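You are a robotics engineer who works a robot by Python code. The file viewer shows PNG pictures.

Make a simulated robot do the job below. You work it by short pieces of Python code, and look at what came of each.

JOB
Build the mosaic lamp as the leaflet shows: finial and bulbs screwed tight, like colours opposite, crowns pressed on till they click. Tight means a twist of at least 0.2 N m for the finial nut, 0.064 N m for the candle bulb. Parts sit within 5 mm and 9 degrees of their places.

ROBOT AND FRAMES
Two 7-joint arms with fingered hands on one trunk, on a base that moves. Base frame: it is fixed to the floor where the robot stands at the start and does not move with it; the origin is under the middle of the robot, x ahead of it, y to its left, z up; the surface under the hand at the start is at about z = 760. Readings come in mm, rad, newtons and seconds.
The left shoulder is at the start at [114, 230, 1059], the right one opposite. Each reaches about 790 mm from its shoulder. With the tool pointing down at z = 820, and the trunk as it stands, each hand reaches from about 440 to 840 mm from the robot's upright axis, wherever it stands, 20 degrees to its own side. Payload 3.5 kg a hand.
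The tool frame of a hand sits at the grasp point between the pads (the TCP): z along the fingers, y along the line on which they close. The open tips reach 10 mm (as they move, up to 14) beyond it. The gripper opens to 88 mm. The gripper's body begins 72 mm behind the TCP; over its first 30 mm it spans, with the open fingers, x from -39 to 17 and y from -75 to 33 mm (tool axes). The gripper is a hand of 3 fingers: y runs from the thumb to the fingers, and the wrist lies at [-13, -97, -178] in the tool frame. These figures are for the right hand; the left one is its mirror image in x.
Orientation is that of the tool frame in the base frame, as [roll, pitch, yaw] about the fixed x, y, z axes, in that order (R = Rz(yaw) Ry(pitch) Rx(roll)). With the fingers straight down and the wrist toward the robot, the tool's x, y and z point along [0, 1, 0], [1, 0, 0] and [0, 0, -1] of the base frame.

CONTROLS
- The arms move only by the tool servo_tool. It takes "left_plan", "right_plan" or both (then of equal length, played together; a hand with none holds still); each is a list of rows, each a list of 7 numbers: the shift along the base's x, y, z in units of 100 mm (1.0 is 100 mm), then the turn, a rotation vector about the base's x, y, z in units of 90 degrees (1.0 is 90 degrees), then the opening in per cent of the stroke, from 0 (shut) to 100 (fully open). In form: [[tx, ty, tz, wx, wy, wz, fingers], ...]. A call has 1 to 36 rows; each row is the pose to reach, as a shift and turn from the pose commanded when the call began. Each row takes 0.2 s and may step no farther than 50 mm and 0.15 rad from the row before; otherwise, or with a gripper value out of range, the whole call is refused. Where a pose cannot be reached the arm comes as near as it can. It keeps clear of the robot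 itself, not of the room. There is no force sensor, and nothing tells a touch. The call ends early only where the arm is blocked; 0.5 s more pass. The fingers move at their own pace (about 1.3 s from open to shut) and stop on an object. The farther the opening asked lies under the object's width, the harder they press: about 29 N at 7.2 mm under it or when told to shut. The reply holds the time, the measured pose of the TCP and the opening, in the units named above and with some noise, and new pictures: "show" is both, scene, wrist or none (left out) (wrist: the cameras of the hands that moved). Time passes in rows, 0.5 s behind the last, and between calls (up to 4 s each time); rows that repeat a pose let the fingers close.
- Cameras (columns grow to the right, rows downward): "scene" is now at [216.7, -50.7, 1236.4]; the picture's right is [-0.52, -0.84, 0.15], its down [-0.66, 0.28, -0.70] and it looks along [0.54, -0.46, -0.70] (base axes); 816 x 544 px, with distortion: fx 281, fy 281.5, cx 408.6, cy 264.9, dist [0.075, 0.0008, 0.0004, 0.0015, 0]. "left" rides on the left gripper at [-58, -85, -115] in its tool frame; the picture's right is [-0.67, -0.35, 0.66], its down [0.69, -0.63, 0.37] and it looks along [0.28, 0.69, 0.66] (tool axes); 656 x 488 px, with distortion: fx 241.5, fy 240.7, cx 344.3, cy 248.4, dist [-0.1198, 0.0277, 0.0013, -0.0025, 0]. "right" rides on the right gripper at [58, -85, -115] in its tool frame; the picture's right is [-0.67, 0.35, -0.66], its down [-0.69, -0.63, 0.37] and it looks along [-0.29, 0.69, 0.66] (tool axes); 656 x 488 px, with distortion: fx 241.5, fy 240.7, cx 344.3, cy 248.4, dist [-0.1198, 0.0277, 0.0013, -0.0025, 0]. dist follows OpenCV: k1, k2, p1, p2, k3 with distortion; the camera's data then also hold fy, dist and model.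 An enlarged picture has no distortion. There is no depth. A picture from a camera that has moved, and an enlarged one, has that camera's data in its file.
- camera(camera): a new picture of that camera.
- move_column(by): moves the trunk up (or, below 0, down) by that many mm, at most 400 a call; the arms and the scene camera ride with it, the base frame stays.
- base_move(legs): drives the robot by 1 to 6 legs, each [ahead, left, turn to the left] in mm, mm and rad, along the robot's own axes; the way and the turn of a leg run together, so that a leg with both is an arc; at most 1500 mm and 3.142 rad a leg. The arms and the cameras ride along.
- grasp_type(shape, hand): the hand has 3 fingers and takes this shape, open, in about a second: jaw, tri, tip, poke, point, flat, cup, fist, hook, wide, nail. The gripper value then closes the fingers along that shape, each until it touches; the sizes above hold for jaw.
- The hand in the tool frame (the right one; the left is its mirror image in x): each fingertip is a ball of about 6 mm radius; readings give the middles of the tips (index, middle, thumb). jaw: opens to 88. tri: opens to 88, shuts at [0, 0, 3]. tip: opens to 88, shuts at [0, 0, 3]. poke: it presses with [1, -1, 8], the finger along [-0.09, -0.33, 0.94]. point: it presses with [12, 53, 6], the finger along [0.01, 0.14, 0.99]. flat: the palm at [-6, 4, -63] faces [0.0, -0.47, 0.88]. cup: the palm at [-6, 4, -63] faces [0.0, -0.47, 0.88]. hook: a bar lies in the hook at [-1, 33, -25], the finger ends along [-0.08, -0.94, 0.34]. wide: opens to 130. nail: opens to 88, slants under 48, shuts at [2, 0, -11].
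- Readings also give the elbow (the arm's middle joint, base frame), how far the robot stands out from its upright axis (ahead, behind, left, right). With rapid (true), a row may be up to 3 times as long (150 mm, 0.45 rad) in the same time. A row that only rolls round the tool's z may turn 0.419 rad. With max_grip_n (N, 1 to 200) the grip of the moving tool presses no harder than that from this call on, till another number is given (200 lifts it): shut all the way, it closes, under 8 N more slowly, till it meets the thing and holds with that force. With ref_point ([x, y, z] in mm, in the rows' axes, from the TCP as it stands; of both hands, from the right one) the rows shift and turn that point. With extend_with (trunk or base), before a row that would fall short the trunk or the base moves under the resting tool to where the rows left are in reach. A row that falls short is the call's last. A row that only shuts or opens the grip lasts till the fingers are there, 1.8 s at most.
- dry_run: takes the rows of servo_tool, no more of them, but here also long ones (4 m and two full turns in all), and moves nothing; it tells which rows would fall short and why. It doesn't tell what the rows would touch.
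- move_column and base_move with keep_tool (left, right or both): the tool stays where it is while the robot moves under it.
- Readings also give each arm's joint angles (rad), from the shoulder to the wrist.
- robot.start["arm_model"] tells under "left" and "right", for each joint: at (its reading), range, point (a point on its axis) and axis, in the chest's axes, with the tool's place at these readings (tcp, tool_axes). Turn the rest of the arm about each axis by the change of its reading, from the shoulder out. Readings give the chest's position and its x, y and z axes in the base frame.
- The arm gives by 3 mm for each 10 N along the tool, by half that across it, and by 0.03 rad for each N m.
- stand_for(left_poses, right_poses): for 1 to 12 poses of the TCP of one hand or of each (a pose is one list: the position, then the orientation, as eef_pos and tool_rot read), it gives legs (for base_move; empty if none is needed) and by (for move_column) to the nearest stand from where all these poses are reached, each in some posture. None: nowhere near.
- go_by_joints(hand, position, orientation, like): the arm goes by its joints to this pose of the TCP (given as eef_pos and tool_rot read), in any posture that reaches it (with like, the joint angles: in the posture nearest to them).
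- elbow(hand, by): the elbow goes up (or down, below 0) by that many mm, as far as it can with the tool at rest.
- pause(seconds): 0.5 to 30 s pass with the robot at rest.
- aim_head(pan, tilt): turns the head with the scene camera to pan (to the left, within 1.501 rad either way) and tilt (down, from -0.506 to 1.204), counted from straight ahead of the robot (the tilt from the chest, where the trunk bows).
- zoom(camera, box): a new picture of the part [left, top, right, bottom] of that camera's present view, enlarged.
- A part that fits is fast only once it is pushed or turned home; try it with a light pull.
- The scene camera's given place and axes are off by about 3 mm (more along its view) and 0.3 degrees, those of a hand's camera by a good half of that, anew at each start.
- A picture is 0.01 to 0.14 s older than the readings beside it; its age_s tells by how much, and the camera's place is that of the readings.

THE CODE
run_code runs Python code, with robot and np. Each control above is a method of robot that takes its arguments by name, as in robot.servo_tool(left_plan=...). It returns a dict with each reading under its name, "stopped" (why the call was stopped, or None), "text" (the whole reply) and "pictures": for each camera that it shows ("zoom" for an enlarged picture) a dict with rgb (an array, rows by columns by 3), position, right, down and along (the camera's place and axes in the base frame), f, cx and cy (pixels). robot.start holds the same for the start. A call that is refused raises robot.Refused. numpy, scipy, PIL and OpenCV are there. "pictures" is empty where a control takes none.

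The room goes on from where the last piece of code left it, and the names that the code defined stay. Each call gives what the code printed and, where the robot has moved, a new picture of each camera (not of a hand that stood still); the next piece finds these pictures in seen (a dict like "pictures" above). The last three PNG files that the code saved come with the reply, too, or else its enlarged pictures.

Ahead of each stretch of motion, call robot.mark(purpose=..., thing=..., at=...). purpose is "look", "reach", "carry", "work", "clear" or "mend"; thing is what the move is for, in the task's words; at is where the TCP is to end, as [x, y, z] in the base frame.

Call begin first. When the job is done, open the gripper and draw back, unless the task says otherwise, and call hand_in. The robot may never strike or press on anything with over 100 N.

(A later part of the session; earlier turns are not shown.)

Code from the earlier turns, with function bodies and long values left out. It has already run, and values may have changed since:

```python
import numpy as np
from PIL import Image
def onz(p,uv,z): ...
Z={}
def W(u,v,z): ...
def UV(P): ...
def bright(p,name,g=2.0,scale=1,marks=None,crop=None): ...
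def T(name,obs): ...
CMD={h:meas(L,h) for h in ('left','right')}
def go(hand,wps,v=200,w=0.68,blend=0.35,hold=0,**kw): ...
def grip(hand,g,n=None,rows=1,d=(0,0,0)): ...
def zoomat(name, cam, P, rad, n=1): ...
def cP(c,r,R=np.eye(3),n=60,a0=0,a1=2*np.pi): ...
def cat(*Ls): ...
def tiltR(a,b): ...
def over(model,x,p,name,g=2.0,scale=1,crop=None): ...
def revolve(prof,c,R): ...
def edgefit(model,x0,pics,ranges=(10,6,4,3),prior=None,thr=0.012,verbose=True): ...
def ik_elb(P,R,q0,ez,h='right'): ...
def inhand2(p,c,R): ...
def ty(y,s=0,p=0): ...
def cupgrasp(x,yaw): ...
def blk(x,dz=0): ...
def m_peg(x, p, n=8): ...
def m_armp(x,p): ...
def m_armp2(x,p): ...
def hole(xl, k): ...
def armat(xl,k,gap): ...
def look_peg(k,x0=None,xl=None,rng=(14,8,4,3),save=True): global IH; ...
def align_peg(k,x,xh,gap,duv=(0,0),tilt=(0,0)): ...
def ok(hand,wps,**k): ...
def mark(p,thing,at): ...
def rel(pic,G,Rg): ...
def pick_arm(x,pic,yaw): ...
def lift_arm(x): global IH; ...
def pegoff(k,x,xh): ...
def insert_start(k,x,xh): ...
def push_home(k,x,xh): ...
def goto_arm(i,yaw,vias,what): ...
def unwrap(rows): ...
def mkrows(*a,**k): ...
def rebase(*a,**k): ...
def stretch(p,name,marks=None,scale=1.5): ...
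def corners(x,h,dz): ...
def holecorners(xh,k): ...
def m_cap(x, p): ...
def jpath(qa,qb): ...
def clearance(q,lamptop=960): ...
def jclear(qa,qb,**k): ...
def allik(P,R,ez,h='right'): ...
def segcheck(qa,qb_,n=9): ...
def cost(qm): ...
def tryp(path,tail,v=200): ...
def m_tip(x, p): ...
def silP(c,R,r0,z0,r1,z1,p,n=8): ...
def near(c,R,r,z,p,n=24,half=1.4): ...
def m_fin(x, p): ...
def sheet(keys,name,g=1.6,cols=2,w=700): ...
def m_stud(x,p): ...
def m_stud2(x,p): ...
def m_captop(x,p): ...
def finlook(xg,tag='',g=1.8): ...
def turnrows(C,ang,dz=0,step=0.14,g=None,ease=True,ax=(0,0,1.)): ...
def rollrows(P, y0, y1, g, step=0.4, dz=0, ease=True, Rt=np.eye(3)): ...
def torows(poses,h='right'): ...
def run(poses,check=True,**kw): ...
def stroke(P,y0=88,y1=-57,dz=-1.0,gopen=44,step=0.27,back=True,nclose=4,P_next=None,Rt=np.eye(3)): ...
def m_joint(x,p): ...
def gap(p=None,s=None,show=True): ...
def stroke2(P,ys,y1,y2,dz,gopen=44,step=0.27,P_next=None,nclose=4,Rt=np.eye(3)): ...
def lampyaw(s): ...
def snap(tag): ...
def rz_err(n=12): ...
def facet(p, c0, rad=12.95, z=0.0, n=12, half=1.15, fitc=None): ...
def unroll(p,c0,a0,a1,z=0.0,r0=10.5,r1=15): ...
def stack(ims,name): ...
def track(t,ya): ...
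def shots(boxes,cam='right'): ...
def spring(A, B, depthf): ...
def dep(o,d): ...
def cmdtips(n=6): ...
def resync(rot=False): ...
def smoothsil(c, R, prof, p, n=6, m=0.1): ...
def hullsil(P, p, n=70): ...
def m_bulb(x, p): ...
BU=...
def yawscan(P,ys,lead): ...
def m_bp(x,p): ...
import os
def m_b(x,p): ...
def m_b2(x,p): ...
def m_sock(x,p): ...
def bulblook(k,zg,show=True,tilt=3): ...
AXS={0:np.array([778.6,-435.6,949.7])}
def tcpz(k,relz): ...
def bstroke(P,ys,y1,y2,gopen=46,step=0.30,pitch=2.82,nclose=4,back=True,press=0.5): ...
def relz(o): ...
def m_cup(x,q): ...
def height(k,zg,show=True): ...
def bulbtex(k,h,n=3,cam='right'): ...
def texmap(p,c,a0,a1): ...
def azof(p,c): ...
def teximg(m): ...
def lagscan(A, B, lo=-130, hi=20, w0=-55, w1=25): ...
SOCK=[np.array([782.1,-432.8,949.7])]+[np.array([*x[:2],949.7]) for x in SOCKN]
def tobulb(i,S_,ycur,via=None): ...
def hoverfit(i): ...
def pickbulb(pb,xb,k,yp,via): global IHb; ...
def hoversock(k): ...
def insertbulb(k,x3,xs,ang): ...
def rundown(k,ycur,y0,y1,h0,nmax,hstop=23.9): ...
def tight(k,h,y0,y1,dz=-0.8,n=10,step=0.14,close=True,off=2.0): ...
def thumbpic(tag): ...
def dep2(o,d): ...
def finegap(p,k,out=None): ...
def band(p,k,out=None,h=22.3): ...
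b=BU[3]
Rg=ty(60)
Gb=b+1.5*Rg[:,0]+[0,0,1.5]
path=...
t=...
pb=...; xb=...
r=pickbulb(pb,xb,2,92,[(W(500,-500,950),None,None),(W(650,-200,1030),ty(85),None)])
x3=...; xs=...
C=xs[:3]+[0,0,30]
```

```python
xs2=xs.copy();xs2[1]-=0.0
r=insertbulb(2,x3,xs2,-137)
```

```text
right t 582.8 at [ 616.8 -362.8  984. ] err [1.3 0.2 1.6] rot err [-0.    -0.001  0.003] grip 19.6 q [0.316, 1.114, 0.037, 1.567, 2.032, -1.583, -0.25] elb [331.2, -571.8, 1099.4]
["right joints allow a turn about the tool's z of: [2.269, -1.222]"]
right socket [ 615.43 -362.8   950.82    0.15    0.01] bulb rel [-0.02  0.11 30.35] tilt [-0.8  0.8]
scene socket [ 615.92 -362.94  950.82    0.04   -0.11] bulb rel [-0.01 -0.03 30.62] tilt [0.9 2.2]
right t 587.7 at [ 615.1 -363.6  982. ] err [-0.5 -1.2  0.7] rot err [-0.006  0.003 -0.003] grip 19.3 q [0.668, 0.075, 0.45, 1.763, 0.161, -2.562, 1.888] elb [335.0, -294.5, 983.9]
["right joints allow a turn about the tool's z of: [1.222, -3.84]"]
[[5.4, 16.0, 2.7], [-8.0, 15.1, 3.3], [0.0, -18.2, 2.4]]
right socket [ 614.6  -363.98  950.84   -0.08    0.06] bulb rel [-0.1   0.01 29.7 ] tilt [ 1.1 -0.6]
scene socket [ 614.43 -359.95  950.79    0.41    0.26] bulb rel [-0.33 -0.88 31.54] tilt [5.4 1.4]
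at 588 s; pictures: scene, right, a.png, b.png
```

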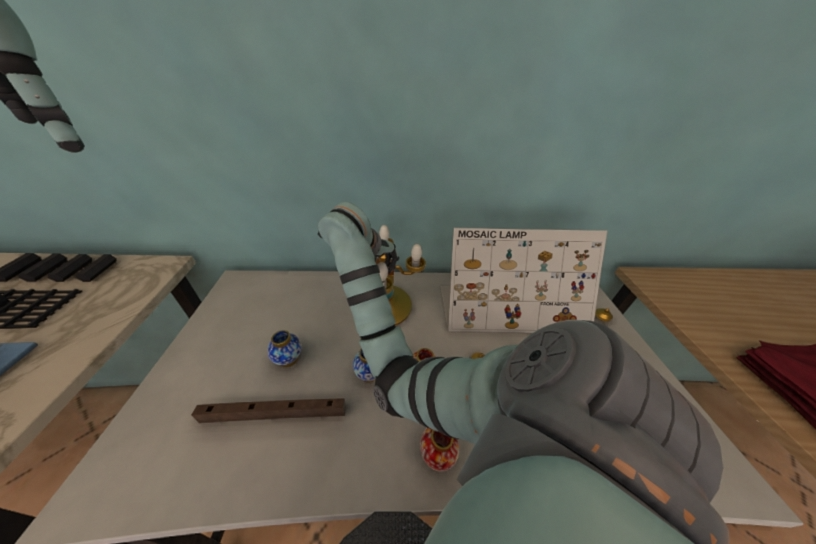

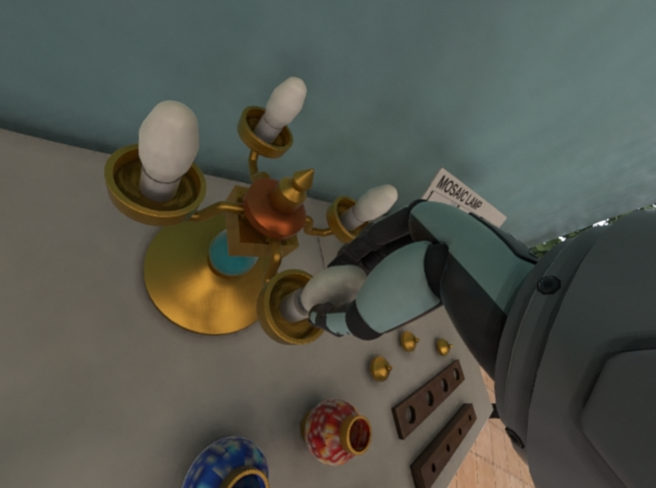

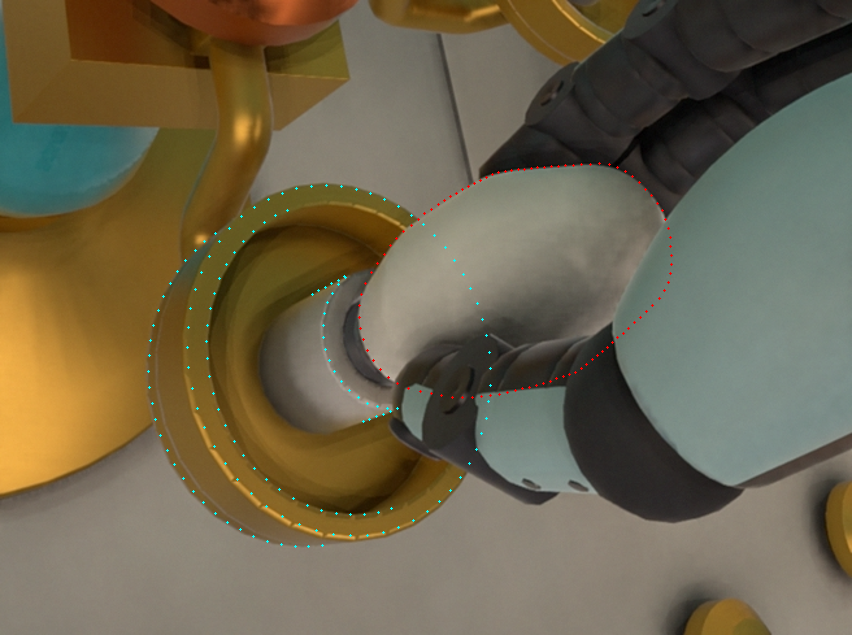

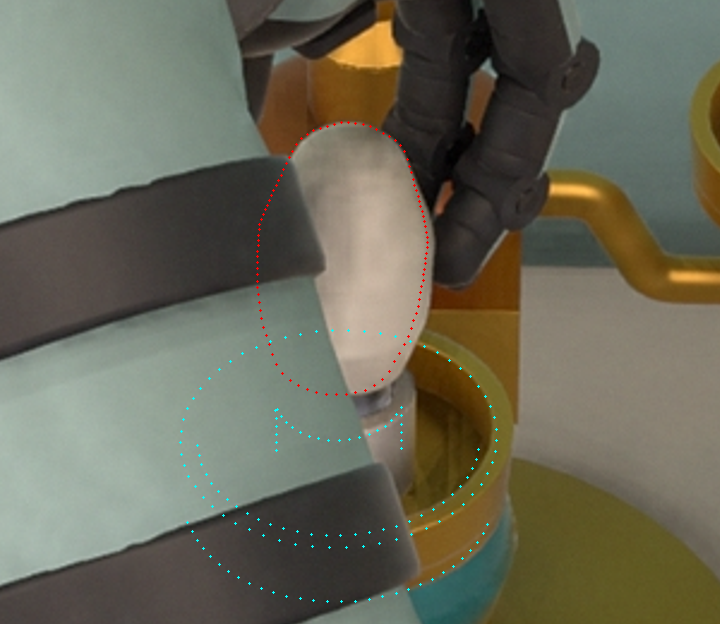

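```python
AXS[2]=np.array([615.4,-363.0,950.6]);HB=rundown(2,-45,100,-50,29.6,6,hstop=22.9);thumbpic('k');band(Z['thk'],2)
```

```text
right t 591.4 at [ 614.4 -363.2  984.5] err [-1.  -0.2  1.3] rot err [-0.004 -0.001  0.008] grip 40.4 q [0.468, 0.707, 0.415, 1.518, 2.002, -2.323, -0.093] elb [348.7, -485.6, 1027.8]
["right joints allow a turn about the tool's z of: [3.84, -1.222]"]
height [29.   30.78] socket [ 614.9 -364. ] [ 615.1 -362.7]
right t 598.7 at [ 615.4 -362.7  983.3] err [0.  0.3 1. ] rot err [ 0.006 -0.003  0.006] grip 39.3 q [0.463, 0.71, 0.414, 1.518, 2.002, -2.306, -0.106] elb [349.9, -483.0, 1025.6]
["right joints allow a turn about the tool's z of: [3.84, -1.222]"]
height [28.25 29.51] socket [ 614.6 -363. ] [ 615.3 -362.8]
right t 606.2 at [ 615.5 -362.7  982.3] err [0.1 0.3 1. ] rot err [0.002 0.002 0.005] grip 39.8 q [0.457, 0.73, 0.387, 1.513, 1.997, -2.271, -0.115] elb [354.4, -487.8, 1033.6]
["right joints allow a turn about the tool's z of: [3.84, -1.222]"]
height [26.69 27.72] socket [ 615.3 -363.1] [ 616.1 -363. ]
right t 613.3 at [ 614.7 -361.2  980. ] err [-0.7  1.8  0.4] rot err [-0.    -0.004  0.006] grip 39.8 q [0.447, 0.744, 0.37, 1.515, 1.991, -2.234, -0.14] elb [348.5, -493.5, 1035.5]
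["right joints allow a turn about the tool's z of: [3.84, -1.222]"]
height [26.17 26.43] socket [ 616.4 -362.2] [ 616. -363.]
right t 620.5 at [ 617.2 -362.9  979.1] err [1.8 0.1 0.4] rot err [-0.001  0.     0.003] grip 40.6 q [0.436, 0.768, 0.347, 1.508, 1.993, -2.19, -0.157] elb [349.5, -500.7, 1035.5]
["right joints allow a turn about the tool's z of: [3.84, -1.222]"]
height [24.9  25.43] socket [ 614.4 -363.2] [ 616.  -363.1]
right t 627.6 at [ 616.8 -363.2  978.1] err [ 1.4 -0.2  0.5] rot err [ 0.003 -0.002  0.007] grip 37.9 q [0.428, 0.785, 0.328, 1.506, 1.998, -2.155, -0.178] elb [346.1, -502.3, 1035.4]
["right joints allow a turn about the tool's z of: [3.84, -1.222]"]
height [23.75 24.23] socket [ 614.8 -363.4] [ 616.1 -363.1]
right t 634.5 at [ 615.1 -362.5  976.9] err [-0.3  0.5  0.5] rot err [ 0.003 -0.001  0.003] grip 40.4 q [0.417, 0.805, 0.305, 1.511, 1.993, -2.115, -0.19] elb [345.0, -506.7, 1041.7]
["right joints allow a turn about the tool's z of: [3.84, -1.222]"]
height [22.63 23.11] socket [ 615.1 -362.9] [ 616.  -363.2]
[[29.0, 30.78], [28.25, 29.51], [26.69, 27.72], [26.17, 26.43], [24.9, 25.43], [23.75, 24.23], [22.63, 23.11]]
band 3.0 elev 56.1 gap 1.63
at 634 s; pictures: scene, right, a.png, b.png
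```

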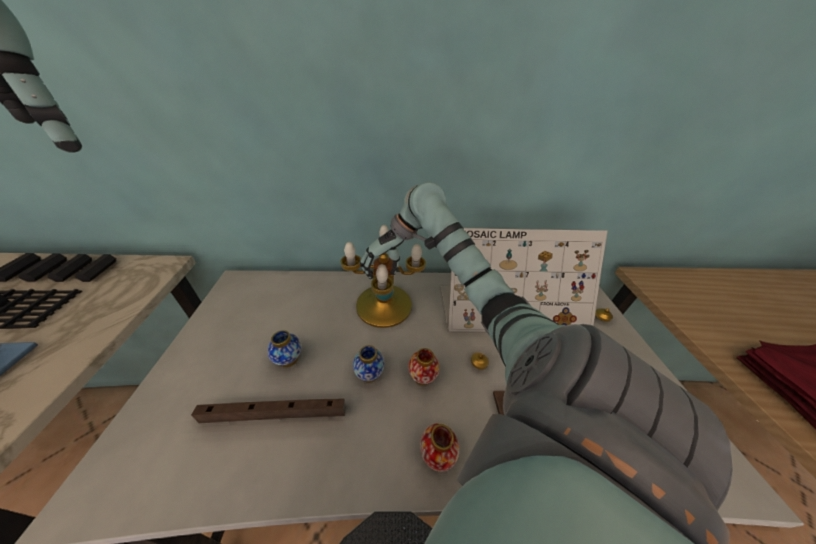

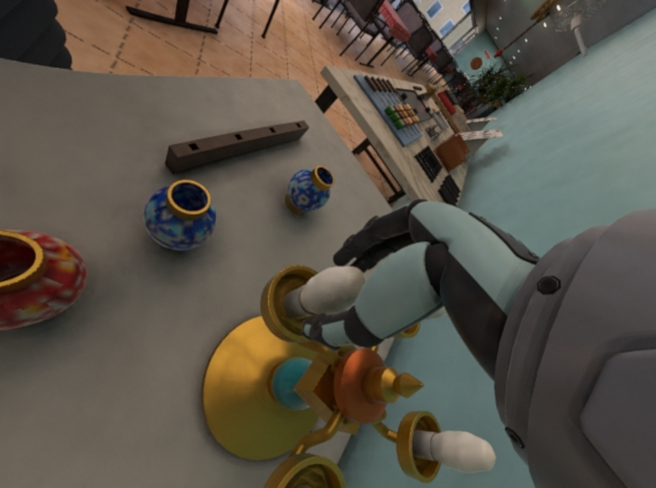

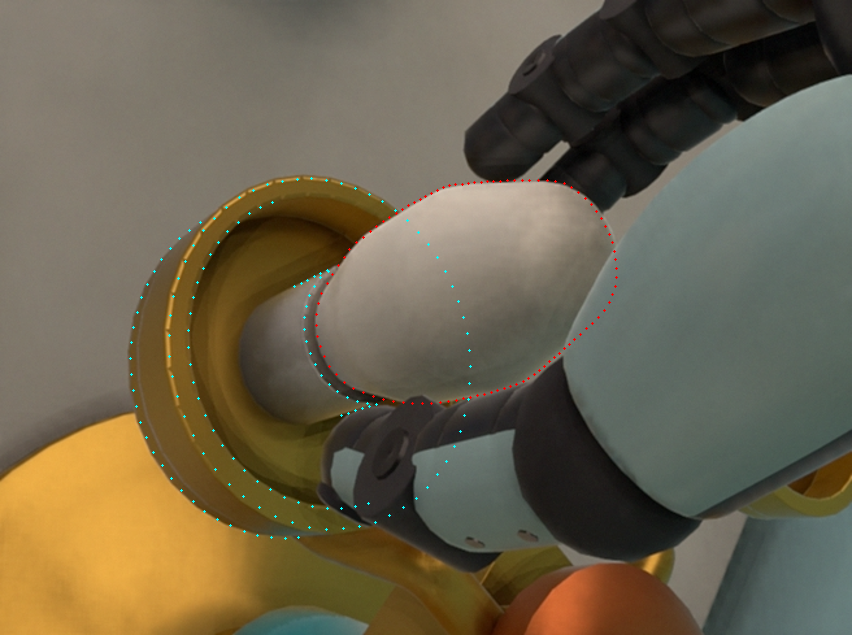

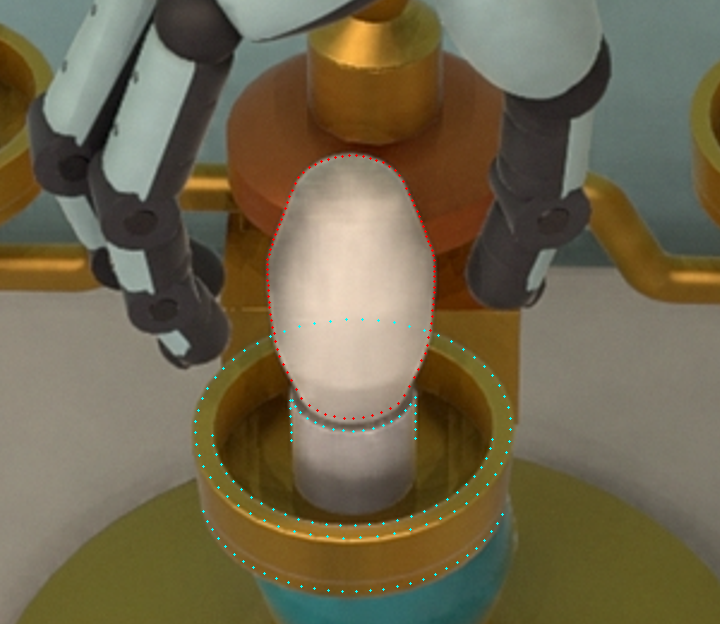

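```python
GL={'blue1':np.array([622,-108,808.]),'blue2':np.array([499,-284,808.]),'red1':np.array([438,-402,808.]),'red2':np.array([277,-353,808.])}
zoomat('g_b1r','right',GL['blue1'],65);zoomat('g_b2r','right',GL['blue2'],65)
for n_ in GL: zoomat('g_s_'+n_,'scene',GL[n_],60)
AXS[2]=np.array([615.4,-363.0,950.6])
r=tight(2,22.5,100,-5,dz=-0.55,n=18,step=0.14,off=1.8);thumbpic('l');band(Z['thl'],2)
sheet(['thk','thl'],'a.png',1.7,2,700);sheet(['g_b1r','g_b2r']+['g_s_'+n_ for n_ in GL],'b.png',1.7,2,700)
```

```text
right t 638.8 at [ 616.9 -358.8  975. ] err [ 0.7  2.6 -0.6] rot err [ 0.    -0.002  0.011] grip 18.5 q [0.407, 0.459, 0.223, 1.955, 0.867, -2.409, 1.611] elb [319.1, -425.4, 976.3]
["right joints allow a turn about the tool's z of: [1.92, -2.967]"]
[[6.9, 13.1, 3.0], [-9.0, 17.7, 3.6], [-4.5, -17.5, 2.1]] [0.7241 3.7281 0.4832 0.002  0.0007 0.0123]
band 2.39 elev 55.3 gap 1.06
at 639 s; pictures: scene, right, a.png, b.png
```

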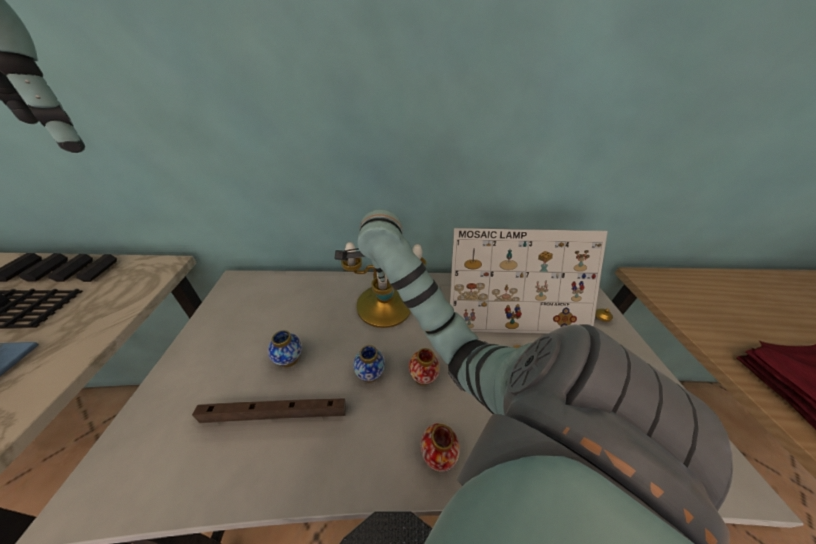

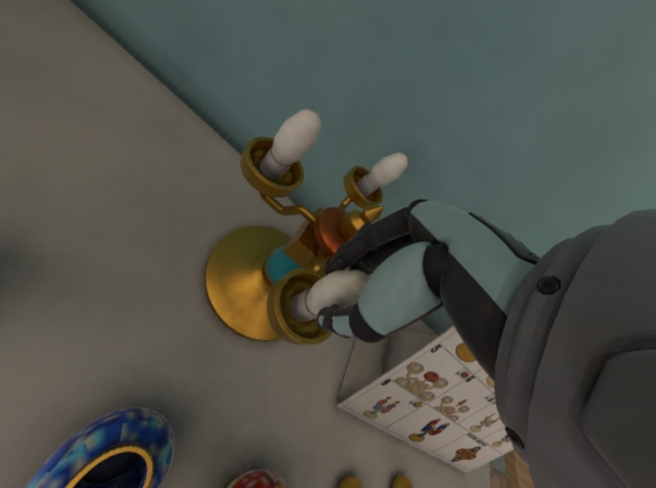

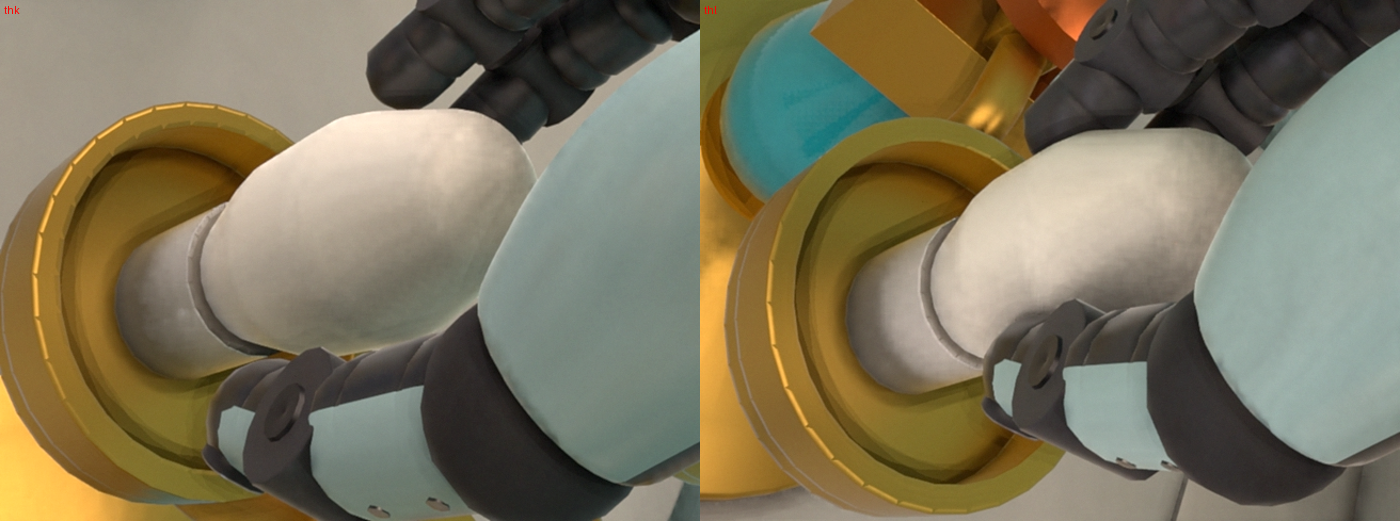

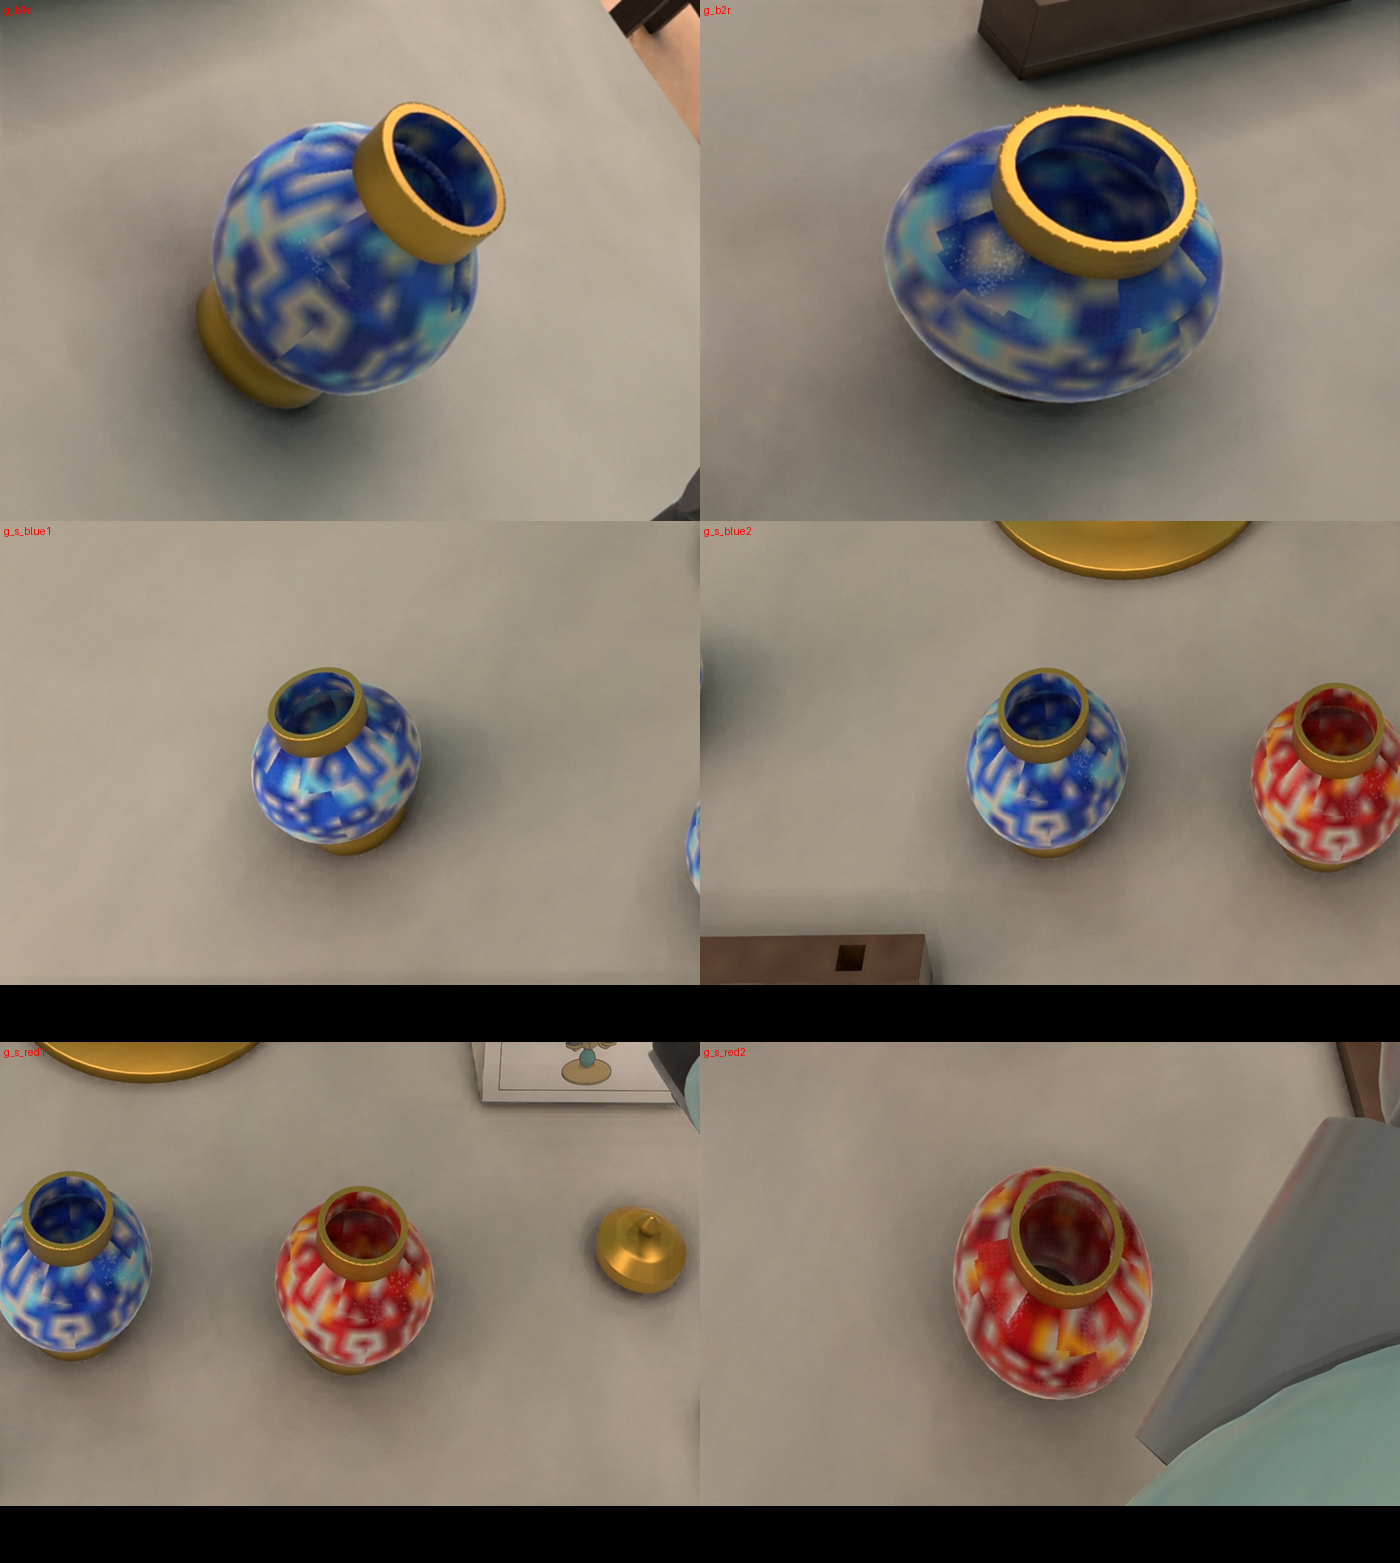

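```python
mark('clear','bulb',AXS[2]+[0,0,76])
r=grip('right',52,rows=2);resync()
def m_neck(x,p):
    # top centre, tilts, outer r, inner r, height
    c=np.array(x[:3]);R=tiltR(x[3],x[4])
    return cat(cP(c,x[5],R,60),cP(c,x[6],R,50),near(c,R,x[5],-x[7],p,30,1.3))
k=816/700;kr=656/700
t1=T('blue1 top',[(Z['g_b1r'],(444*kr,171*kr)),(Z['g_s_blue1'],(315*k,(704-521)*k))])
t2=T('blue2 top',[(Z['g_b2r'],(1098*kr-656,179*kr)),(Z['g_s_blue2'],((1043-700)*k,(708-521)*k))])
xn1=edgefit(m_neck,[*t1,0,0,20.5,17.5,12],[Z['g_b1r'],Z['g_s_blue1']],ranges=(12,8,5,3),prior=[3,3,3,0,0,2,2,3])
xn2=edgefit(m_neck,[*t2,0,0,*xn1[5:]],[Z['g_b2r'],Z['g_s_blue2']],ranges=(12,8,5,3),prior=[3,3,3,0,0,2,2,3])
ims=[]
for x,key in ((xn1,'g_b1r'),(xn2,'g_b2r')):
    over(m_neck,x,Z[key],'t.png',1.6,1.2);ims.append(Image.open('t.png').copy())
os.remove('t.png');stack(ims,'a.png')
```

```text
right t 640.5 at [ 616.1 -359.3  976.4] err [-0.1  2.1  0.8] rot err [-0.002  0.002  0.004] grip 45.8 q [0.412, 0.456, 0.225, 1.951, 0.866, -2.419, 1.616] elb [319.3, -426.7, 976.4]
["right joints allow a turn about the tool's z of: [1.92, -2.967]"]
resync by [0.11 0.17 0.03] res 0.88
blue1 top [ 620.3 -105.7  851.9] uv [614. 138. 852.] [0.3 0.3]
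blue2 top [ 496.5 -282.7  852.4] uv [567. -73. 852.] [0.5 0.5]
fit [ 620.03 -105.76  852.6     0.      0.     17.21   17.16   16.85] sd [0.1  0.15 0.13 0.09 0.09 0.21] inl 179 / 272 med 0.47
fit [ 497.09 -282.65  853.39    0.      0.     17.24   17.22   19.91] sd [0.06 0.08 0.13 0.06 0.07 0.31] inl 238 / 270 med 0.32
at 641 s; pictures: scene, right, a.png
```

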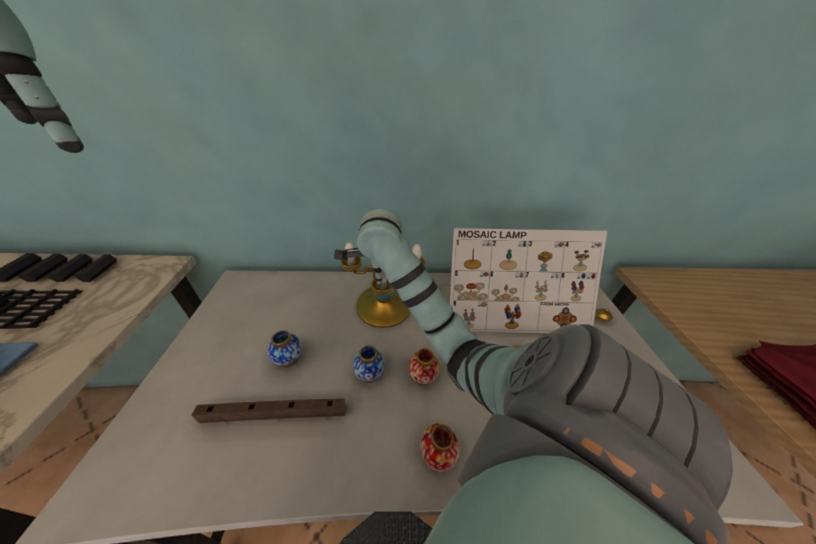

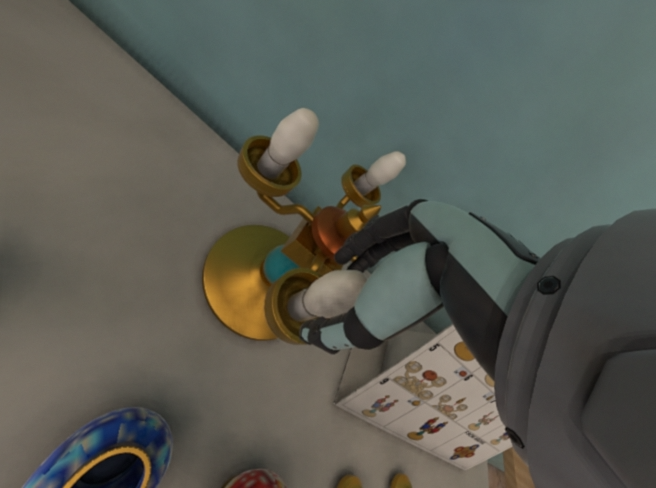

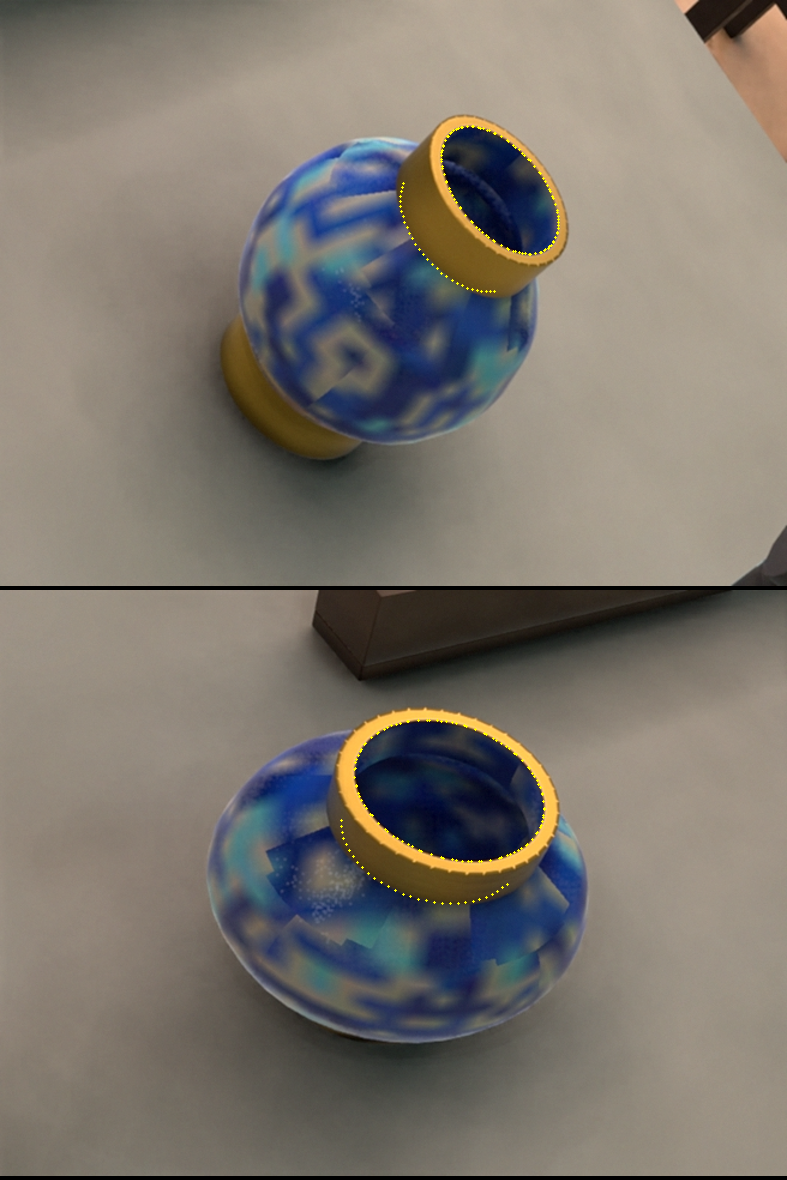

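```python
pics1=[Z['g_b1r'],Z['g_s_blue1']];pics2=[Z['g_b2r'],Z['g_s_blue2']]
xn1=edgefit(m_neck,[*xn1[:5],20.4,17.2,14],pics1,ranges=(4,3,2),prior=[1,1,1,0,0,0.5,0.1,3])
xn2=edgefit(m_neck,[*xn2[:5],20.4,17.2,14],pics2,ranges=(4,3,2),prior=[1,1,1,0,0,0.5,0.1,3])
def m_foot(x,p): return near(np.array(x[:3]),np.eye(3),x[3],0,p,40,1.0)
p=Z['g_b1r'];xf1=edgefit(lambda x,q:near(np.array([*xn1[:2],x[0]]),np.eye(3),x[1],0,q,40,1.3 if q is p else 0.6),[759,23.5],pics1,ranges=(10,6,4,3),prior=[1.0,2])
GZ=np.array([-14,-22,-30,-38,-46,-54,-62,-70,-78.])
def m_belly(x,q): 
    c=xn1[:3] if any(q is a for a in pics1) else xn2[:3]
    return hullsil(revolve(np.c_[GZ,x],c,np.eye(3)),q,120)
rb=edgefit(m_belly,[20,27,33,36,37,36,33,28,22.],pics1+pics2,ranges=(10,6,4,3),prior=[0.3]+[2]*7+[0.5])
ims=[]
for key in ('g_b1r','g_s_blue1'):
    q=Z[key];bright(q,'t.png',1.6,1.5 if key=='g_b1r' else 2.4,marks=[(m_neck(xn1,q)[0],'lime'),(m_belly(rb,q)[0],'red'),(near(np.array([*xn1[:2],xf1[0]]),np.eye(3),xf1[1],0,q,40,1.3)[0],'cyan')],crop=(150,70,520,420) if key=='g_b1r' else (270,150,520,410));ims.append(Image.open('t.png').copy())
os.remove('t.png');stack(ims,'a.png')
```

```text
fit [ 620.15 -105.78  852.74    0.      0.     20.37   17.19   14.03] sd [0.1  0.12 0.12 0.08 0.07 0.2 ] inl 258 / 280 med 0.57
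fit [ 497.1  -282.56  853.24    0.      0.     20.21   17.22   14.25] sd [0.06 0.08 0.13 0.07 0.06 0.28] inl 256 / 280 med 0.27
fit [759.45  22.79] sd [0.6  0.44] inl 66 / 80 med 0.66
fit [19.97 27.28 33.82 36.   37.51 36.91 34.76 30.07 22.2 ] sd [0.24 0.29 0.09 0.16 0.11 0.13 0.09 0.18 0.45] inl 294 / 462 med 0.71
at 641 s; pictures: a.png
```

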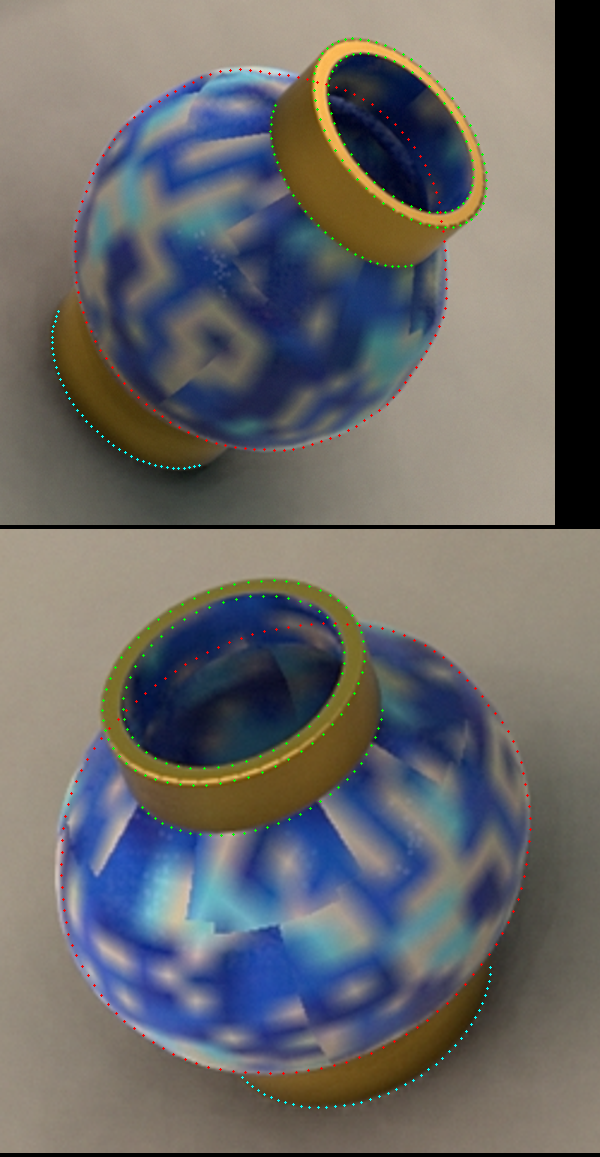

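```python
NK=[20.3,17.2,14.1];GH=93.6
TOP={'blue1':xn1[:3].copy(),'blue2':xn2[:3].copy()}
for n_,uv in (('red1',(362*k,(1226-1042)*k)),('red2',((1066-700)*k,(1234-1042)*k))):
    q=Z['g_s_'+n_];t=onz(q,uv,853.1);x=edgefit(m_neck,[*t,0,0,*NK],[q],ranges=(4,3,2),prior=[2,2,0,0,0,0,0,0]);TOP[n_]=x[:3].copy()
print({n_:UV(TOP[n_]).round(1) for n_ in TOP})
P0=CMD['right'][0];b=TOP['red2']-[0,0,5]
for y in (-170,-150,-135,-120,-90,-75,-60,-45,60,75,90,105,120,135,150):
    path=[(P0+[0,0,55],None,60),(W(600,-170,1000),ty(-5+(y+5)*0.5),60),(W(450,-215,920),ty(y),60),(b+[0,0,50],ty(y),60)]
    rows=mkrows('right',path+[(b,ty(y),60)])
    if len(rows)>36: rows=[rows[int(round(i))] for i in np.linspace(0,len(rows)-1,36)]
    print(y,len(rows),robot.dry_run(right_plan=rows)['text'].split('\n')[0][:230])
```

```text
fit [ 437.67 -402.75  853.1     0.      0.     20.3    17.2    14.1 ] sd [0.11 0.11] inl 129 / 139 med 0.24
fit [ 278.12 -354.91  853.1     0.      0.     20.3    17.2    14.1 ] sd [0.08 0.09] inl 126 / 140 med 0.38
{'blue1': array([613.9, 137.5, 852.7]), 'blue2': array([567.1, -72.8, 853.2]), 'red1': array([ 557.8, -206.6,  853.1]), 'red2': array([ 392. , -222.8,  853.1])}
-170 28 right hand would fall short: row 14, 15, 16, 17, 18, 19, 20, 21, 22, 23, 24, 25, 26, 27, 28 (row 14: the arm would meet the robot's body; short by 13.0 mm and 0.122 rad; another posture of the arm reaches the last pose; with exten
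-150 25 right hand would fall short: row 13, 14, 15, 16, 17, 18, 19, 20, 21, 22, 23, 24, 25 (row 13: the arm would meet the robot's body; short by 17.0 mm and 0.14 rad; another posture of the arm reaches the last pose; with extend_with th
-135 23 right hand would fall short: row 12, 13, 14, 15, 16, 17, 18, 19, 20, 21, 22, 23 (row 12: the arm would meet the robot's body; short by 16.0 mm and 0.105 rad; another posture of the arm reaches the last pose; with extend_with the r
-120 21 right hand would fall short: row 11, 12, 13, 14, 15, 16, 17, 18, 19, 20, 21 (row 11: the arm would meet the robot's body; short by 14.0 mm and 0.087 rad; another posture of the arm reaches the last pose; with extend_with the robot
-90 17 right hand would fall short: row 9, 10, 11, 12, 13, 14, 15, 16, 17 (row 9: the arm would meet the robot's body; short by 9.0 mm and 0.035 rad; another posture of the arm reaches the last pose; with extend_with the robot looks for 
-75 15 right hand would fall short: row 8, 9, 10, 11, 12, 13, 14, 15 (row 8: the arm would meet the robot's body; short by 9.0 mm and 0.035 rad; another posture of the arm reaches the last pose; with extend_with the robot looks for a pla
-60 14 right hand would fall short: row 8, 9, 10, 11, 12, 13, 14 (row 8: the arm would meet the robot's body; short by 28.0 mm and 0.07 rad; another posture of the arm reaches the last pose; with extend_with the robot looks for a place f
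-45 14 right hand would fall short: row 8, 9, 10, 11, 12, 13, 14 (row 8: joint 4, 6 at its end (1 is at the shoulder); short by 21.0 mm and 0.035 rad; another posture of the arm reaches the last pose; with extend_with the robot looks for
60 15 right hand would fall short: row 9, 10, 11, 12, 13, 14, 15 (row 9: joint 1, 4 at its end (1 is at the shoulder); short by 21.0 mm and 0.052 rad; another posture of the arm reaches the last pose; with extend_with the robot looks fo
75 17 right hand would fall short: row 11, 12, 13, 14, 15, 16, 17 (row 11: joint 1, 4 at its end (1 is at the shoulder); short by 11.0 mm and 0.035 rad; another posture of the arm reaches the last pose; with extend_with the robot looks 
90 19 right hand would fall short: row 16, 17, 18, 19 (row 16: joint 1, 4 at its end (1 is at the shoulder); short by 25.0 mm and 0.035 rad; another posture of the arm reaches the last pose; with extend_with the robot looks for a place 
105 21 every row is in reach
120 22 every row is in reach
135 24 every row is in reach
150 26 every row is in reach
at 641 s; pictures: scene
```

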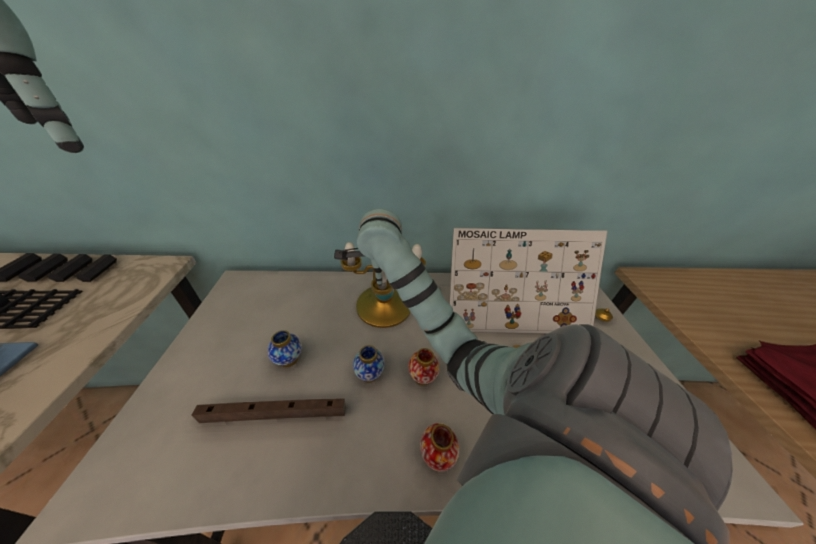

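```python
BELLY=np.c_[GZ,rb]
def m_globe(x,p,foot=None):
    c=np.array(x[:3]);R=tiltR(x[3],x[4]);o=np.array(p['position'])-c
    out=[cP(c,20.3,R,60),cP(c,17.2,R,50),near(c,R,20.3,-14.1,p,30,1.3)]
    P,Tn=hullsil(revolve(BELLY,c,R),p,120)
    # drop the part of the outline that the neck hides
    v=P-np.array(p['position']);v/=np.linalg.norm(v,axis=1)[:,None];ax=R[:,2];nrm=np.cross(ax,-o);nrm/=np.linalg.norm(nrm)
    up=np.cross(-o/np.linalg.norm(o),nrm);up*=np.sign(up@ax);keep=np.arange(120)
    out.append((P,Tn))
    el=np.degrees(np.arctan2(o[2]+GH,np.hypot(o[0],o[1])))
    if foot if foot is not None else p['cam']=='scene': out.append(near(c,R,23.0,-GH,p,40,1.2))
    return cat(*out)
def gpick(name,y,g=68): 
    R=ty(y);return TOP[name]-[0,0,5.0]+1.5*R[:,0],R
G,Rg=gpick('blue1',50)
path=[(P0+[0,0,52],None,60,110),(W(650,20,1010),ty(25),68),(G+[0,0,70],Rg,68),(G+[0,0,42],Rg,68,100)]
t=tryp(path,[(G,Rg),(G+[0,0,150],Rg),(W(740,60,1100),Rg),(SOCK[0]+[0,0,155],Rg),(SOCK[0]+[0,0,68],Rg)]);print(t)
def ghover(name):
    p=zoomat('gh','right',TOP[name]-[0,0,25],60);s=zoomat('gs','scene',TOP[name]-[0,0,35],60)
    x=edgefit(m_neck,[*TOP[name],0,0,*NK],[p],ranges=(10,6,4,3),prior=[3,3,1.5,0,0,0,0,0]);over(m_neck,x,p,'a.png',1.6,1.3);return p,x
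if 'every row' in t[2]:
    mark('reach','globe',G);r=go('right',path,v=220);pg,xg=ghover('blue1')
```

```text
(14, 19, 'every row is in reach')
right t 643.5 at [ 619.3 -102.7  889.9] err [-0.2  1.8  0.2] rot err [ 0.001  0.004 -0.001] grip 59.5 q [0.606, 0.4, -0.305, 1.567, 0.782, -1.587, 0.876] elb [352.8, -368.9, 993.5]
["right joints allow a turn about the tool's z of: [2.094, -1.745]"]
fit [ 620.29 -104.79  852.36    0.      0.     20.3    17.2    14.1 ] sd [0.25 0.08 0.39] inl 111 / 135 med 0.23
at 644 s; pictures: scene, right, a.png
```

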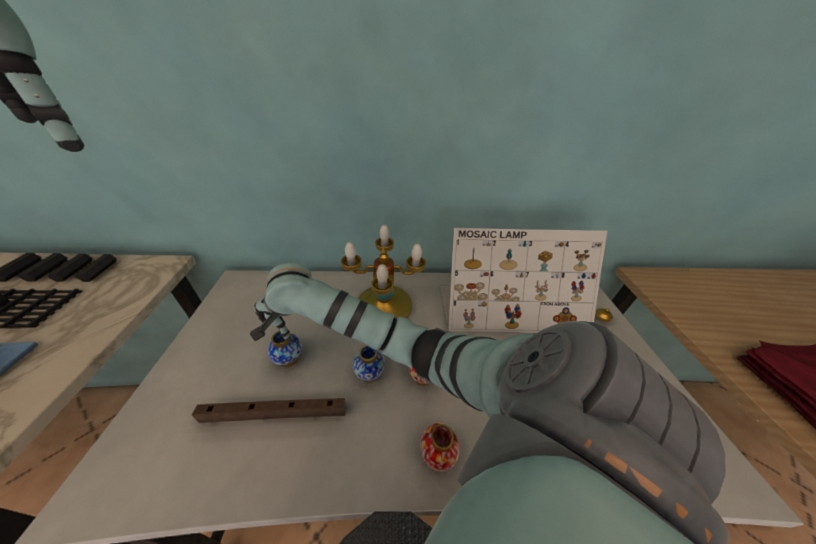

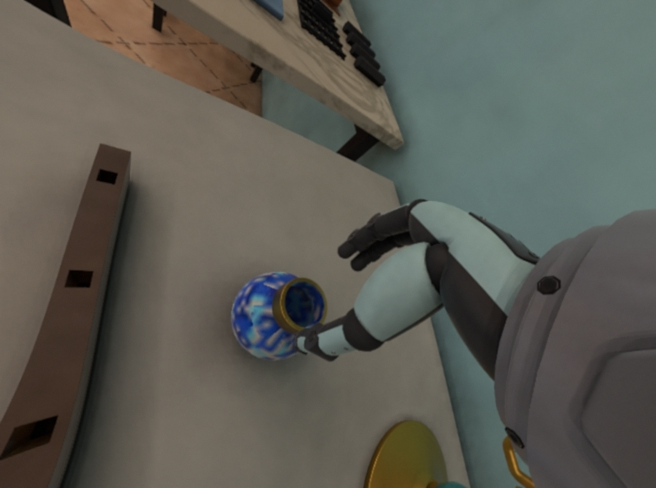

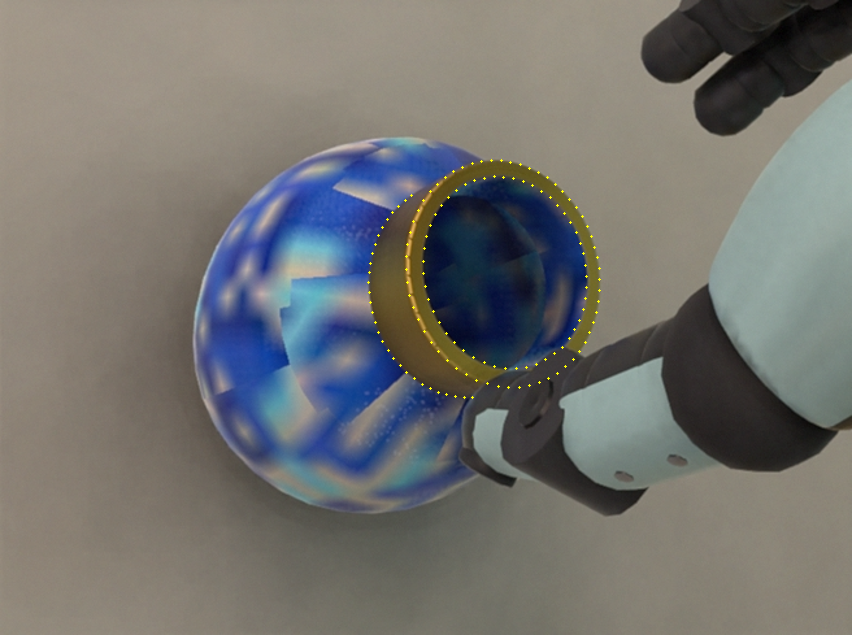

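```python
def ggrip(pg,xg,y):
    global IHg
    Rg=ty(y);Gc,Rc=rel(pg,np.array(xg[:3])-[0,0,5.0]+1.2*Rg[:,0],Rg)
    if not ok('right',[(Gc,Rc,62)]): return None
    go('right',[(Gc+[0,0,15],Rc,64),(Gc,Rc,60,70)],v=120);r=grip('right',0,n=12,rows=3);print(r['right_fingertips'])
    p=zoomat('t','right',np.array(xg[:3])-[0,0,25],55);x1=edgefit(m_globe,xg[:5],[p],ranges=(14,8,5,4),prior=[3,3,1.5,2,2]);IHg=inhand2(p,x1[:3],tiltR(*x1[3:5]));print('in hand',IHg[0].round(1))
    over(m_globe,x1,p,'a.png',1.6,1.3);return r
r=ggrip(pg,xg,50)
```

```text
right t 644.8 at [ 621.3 -106.   849.5] err [ 0.6 -0.3  2.4] rot err [-0.    -0.002 -0.   ] grip 52.6 q [0.574, 0.393, -0.346, 1.478, 0.696, -1.424, 0.82] elb [343.6, -370.6, 985.6]
["right joints allow a turn about the tool's z of: [1.92, -1.571]"]
right t 646.3 at [ 621.4 -106.1  849.4] err [ 0.7 -0.4  2.3] rot err [-0.    -0.002 -0.   ] grip 33.2 q [0.572, 0.393, -0.346, 1.48, 0.696, -1.424, 0.82] elb [342.9, -369.5, 984.7]
["right joints allow a turn about the tool's z of: [1.92, -1.571]"]
[[5.5, 22.3, 2.7], [-8.7, 20.6, 3.2], [0.1, -23.6, 1.6]]
fit [ 621.37 -105.83  852.59   -0.23    0.04] sd [0.18 0.09 0.2  0.15 0.14] inl 143 / 234 med 0.7
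in hand [-0.1 -0.5 -4.3]
at 646 s; pictures: scene, right, a.png
```

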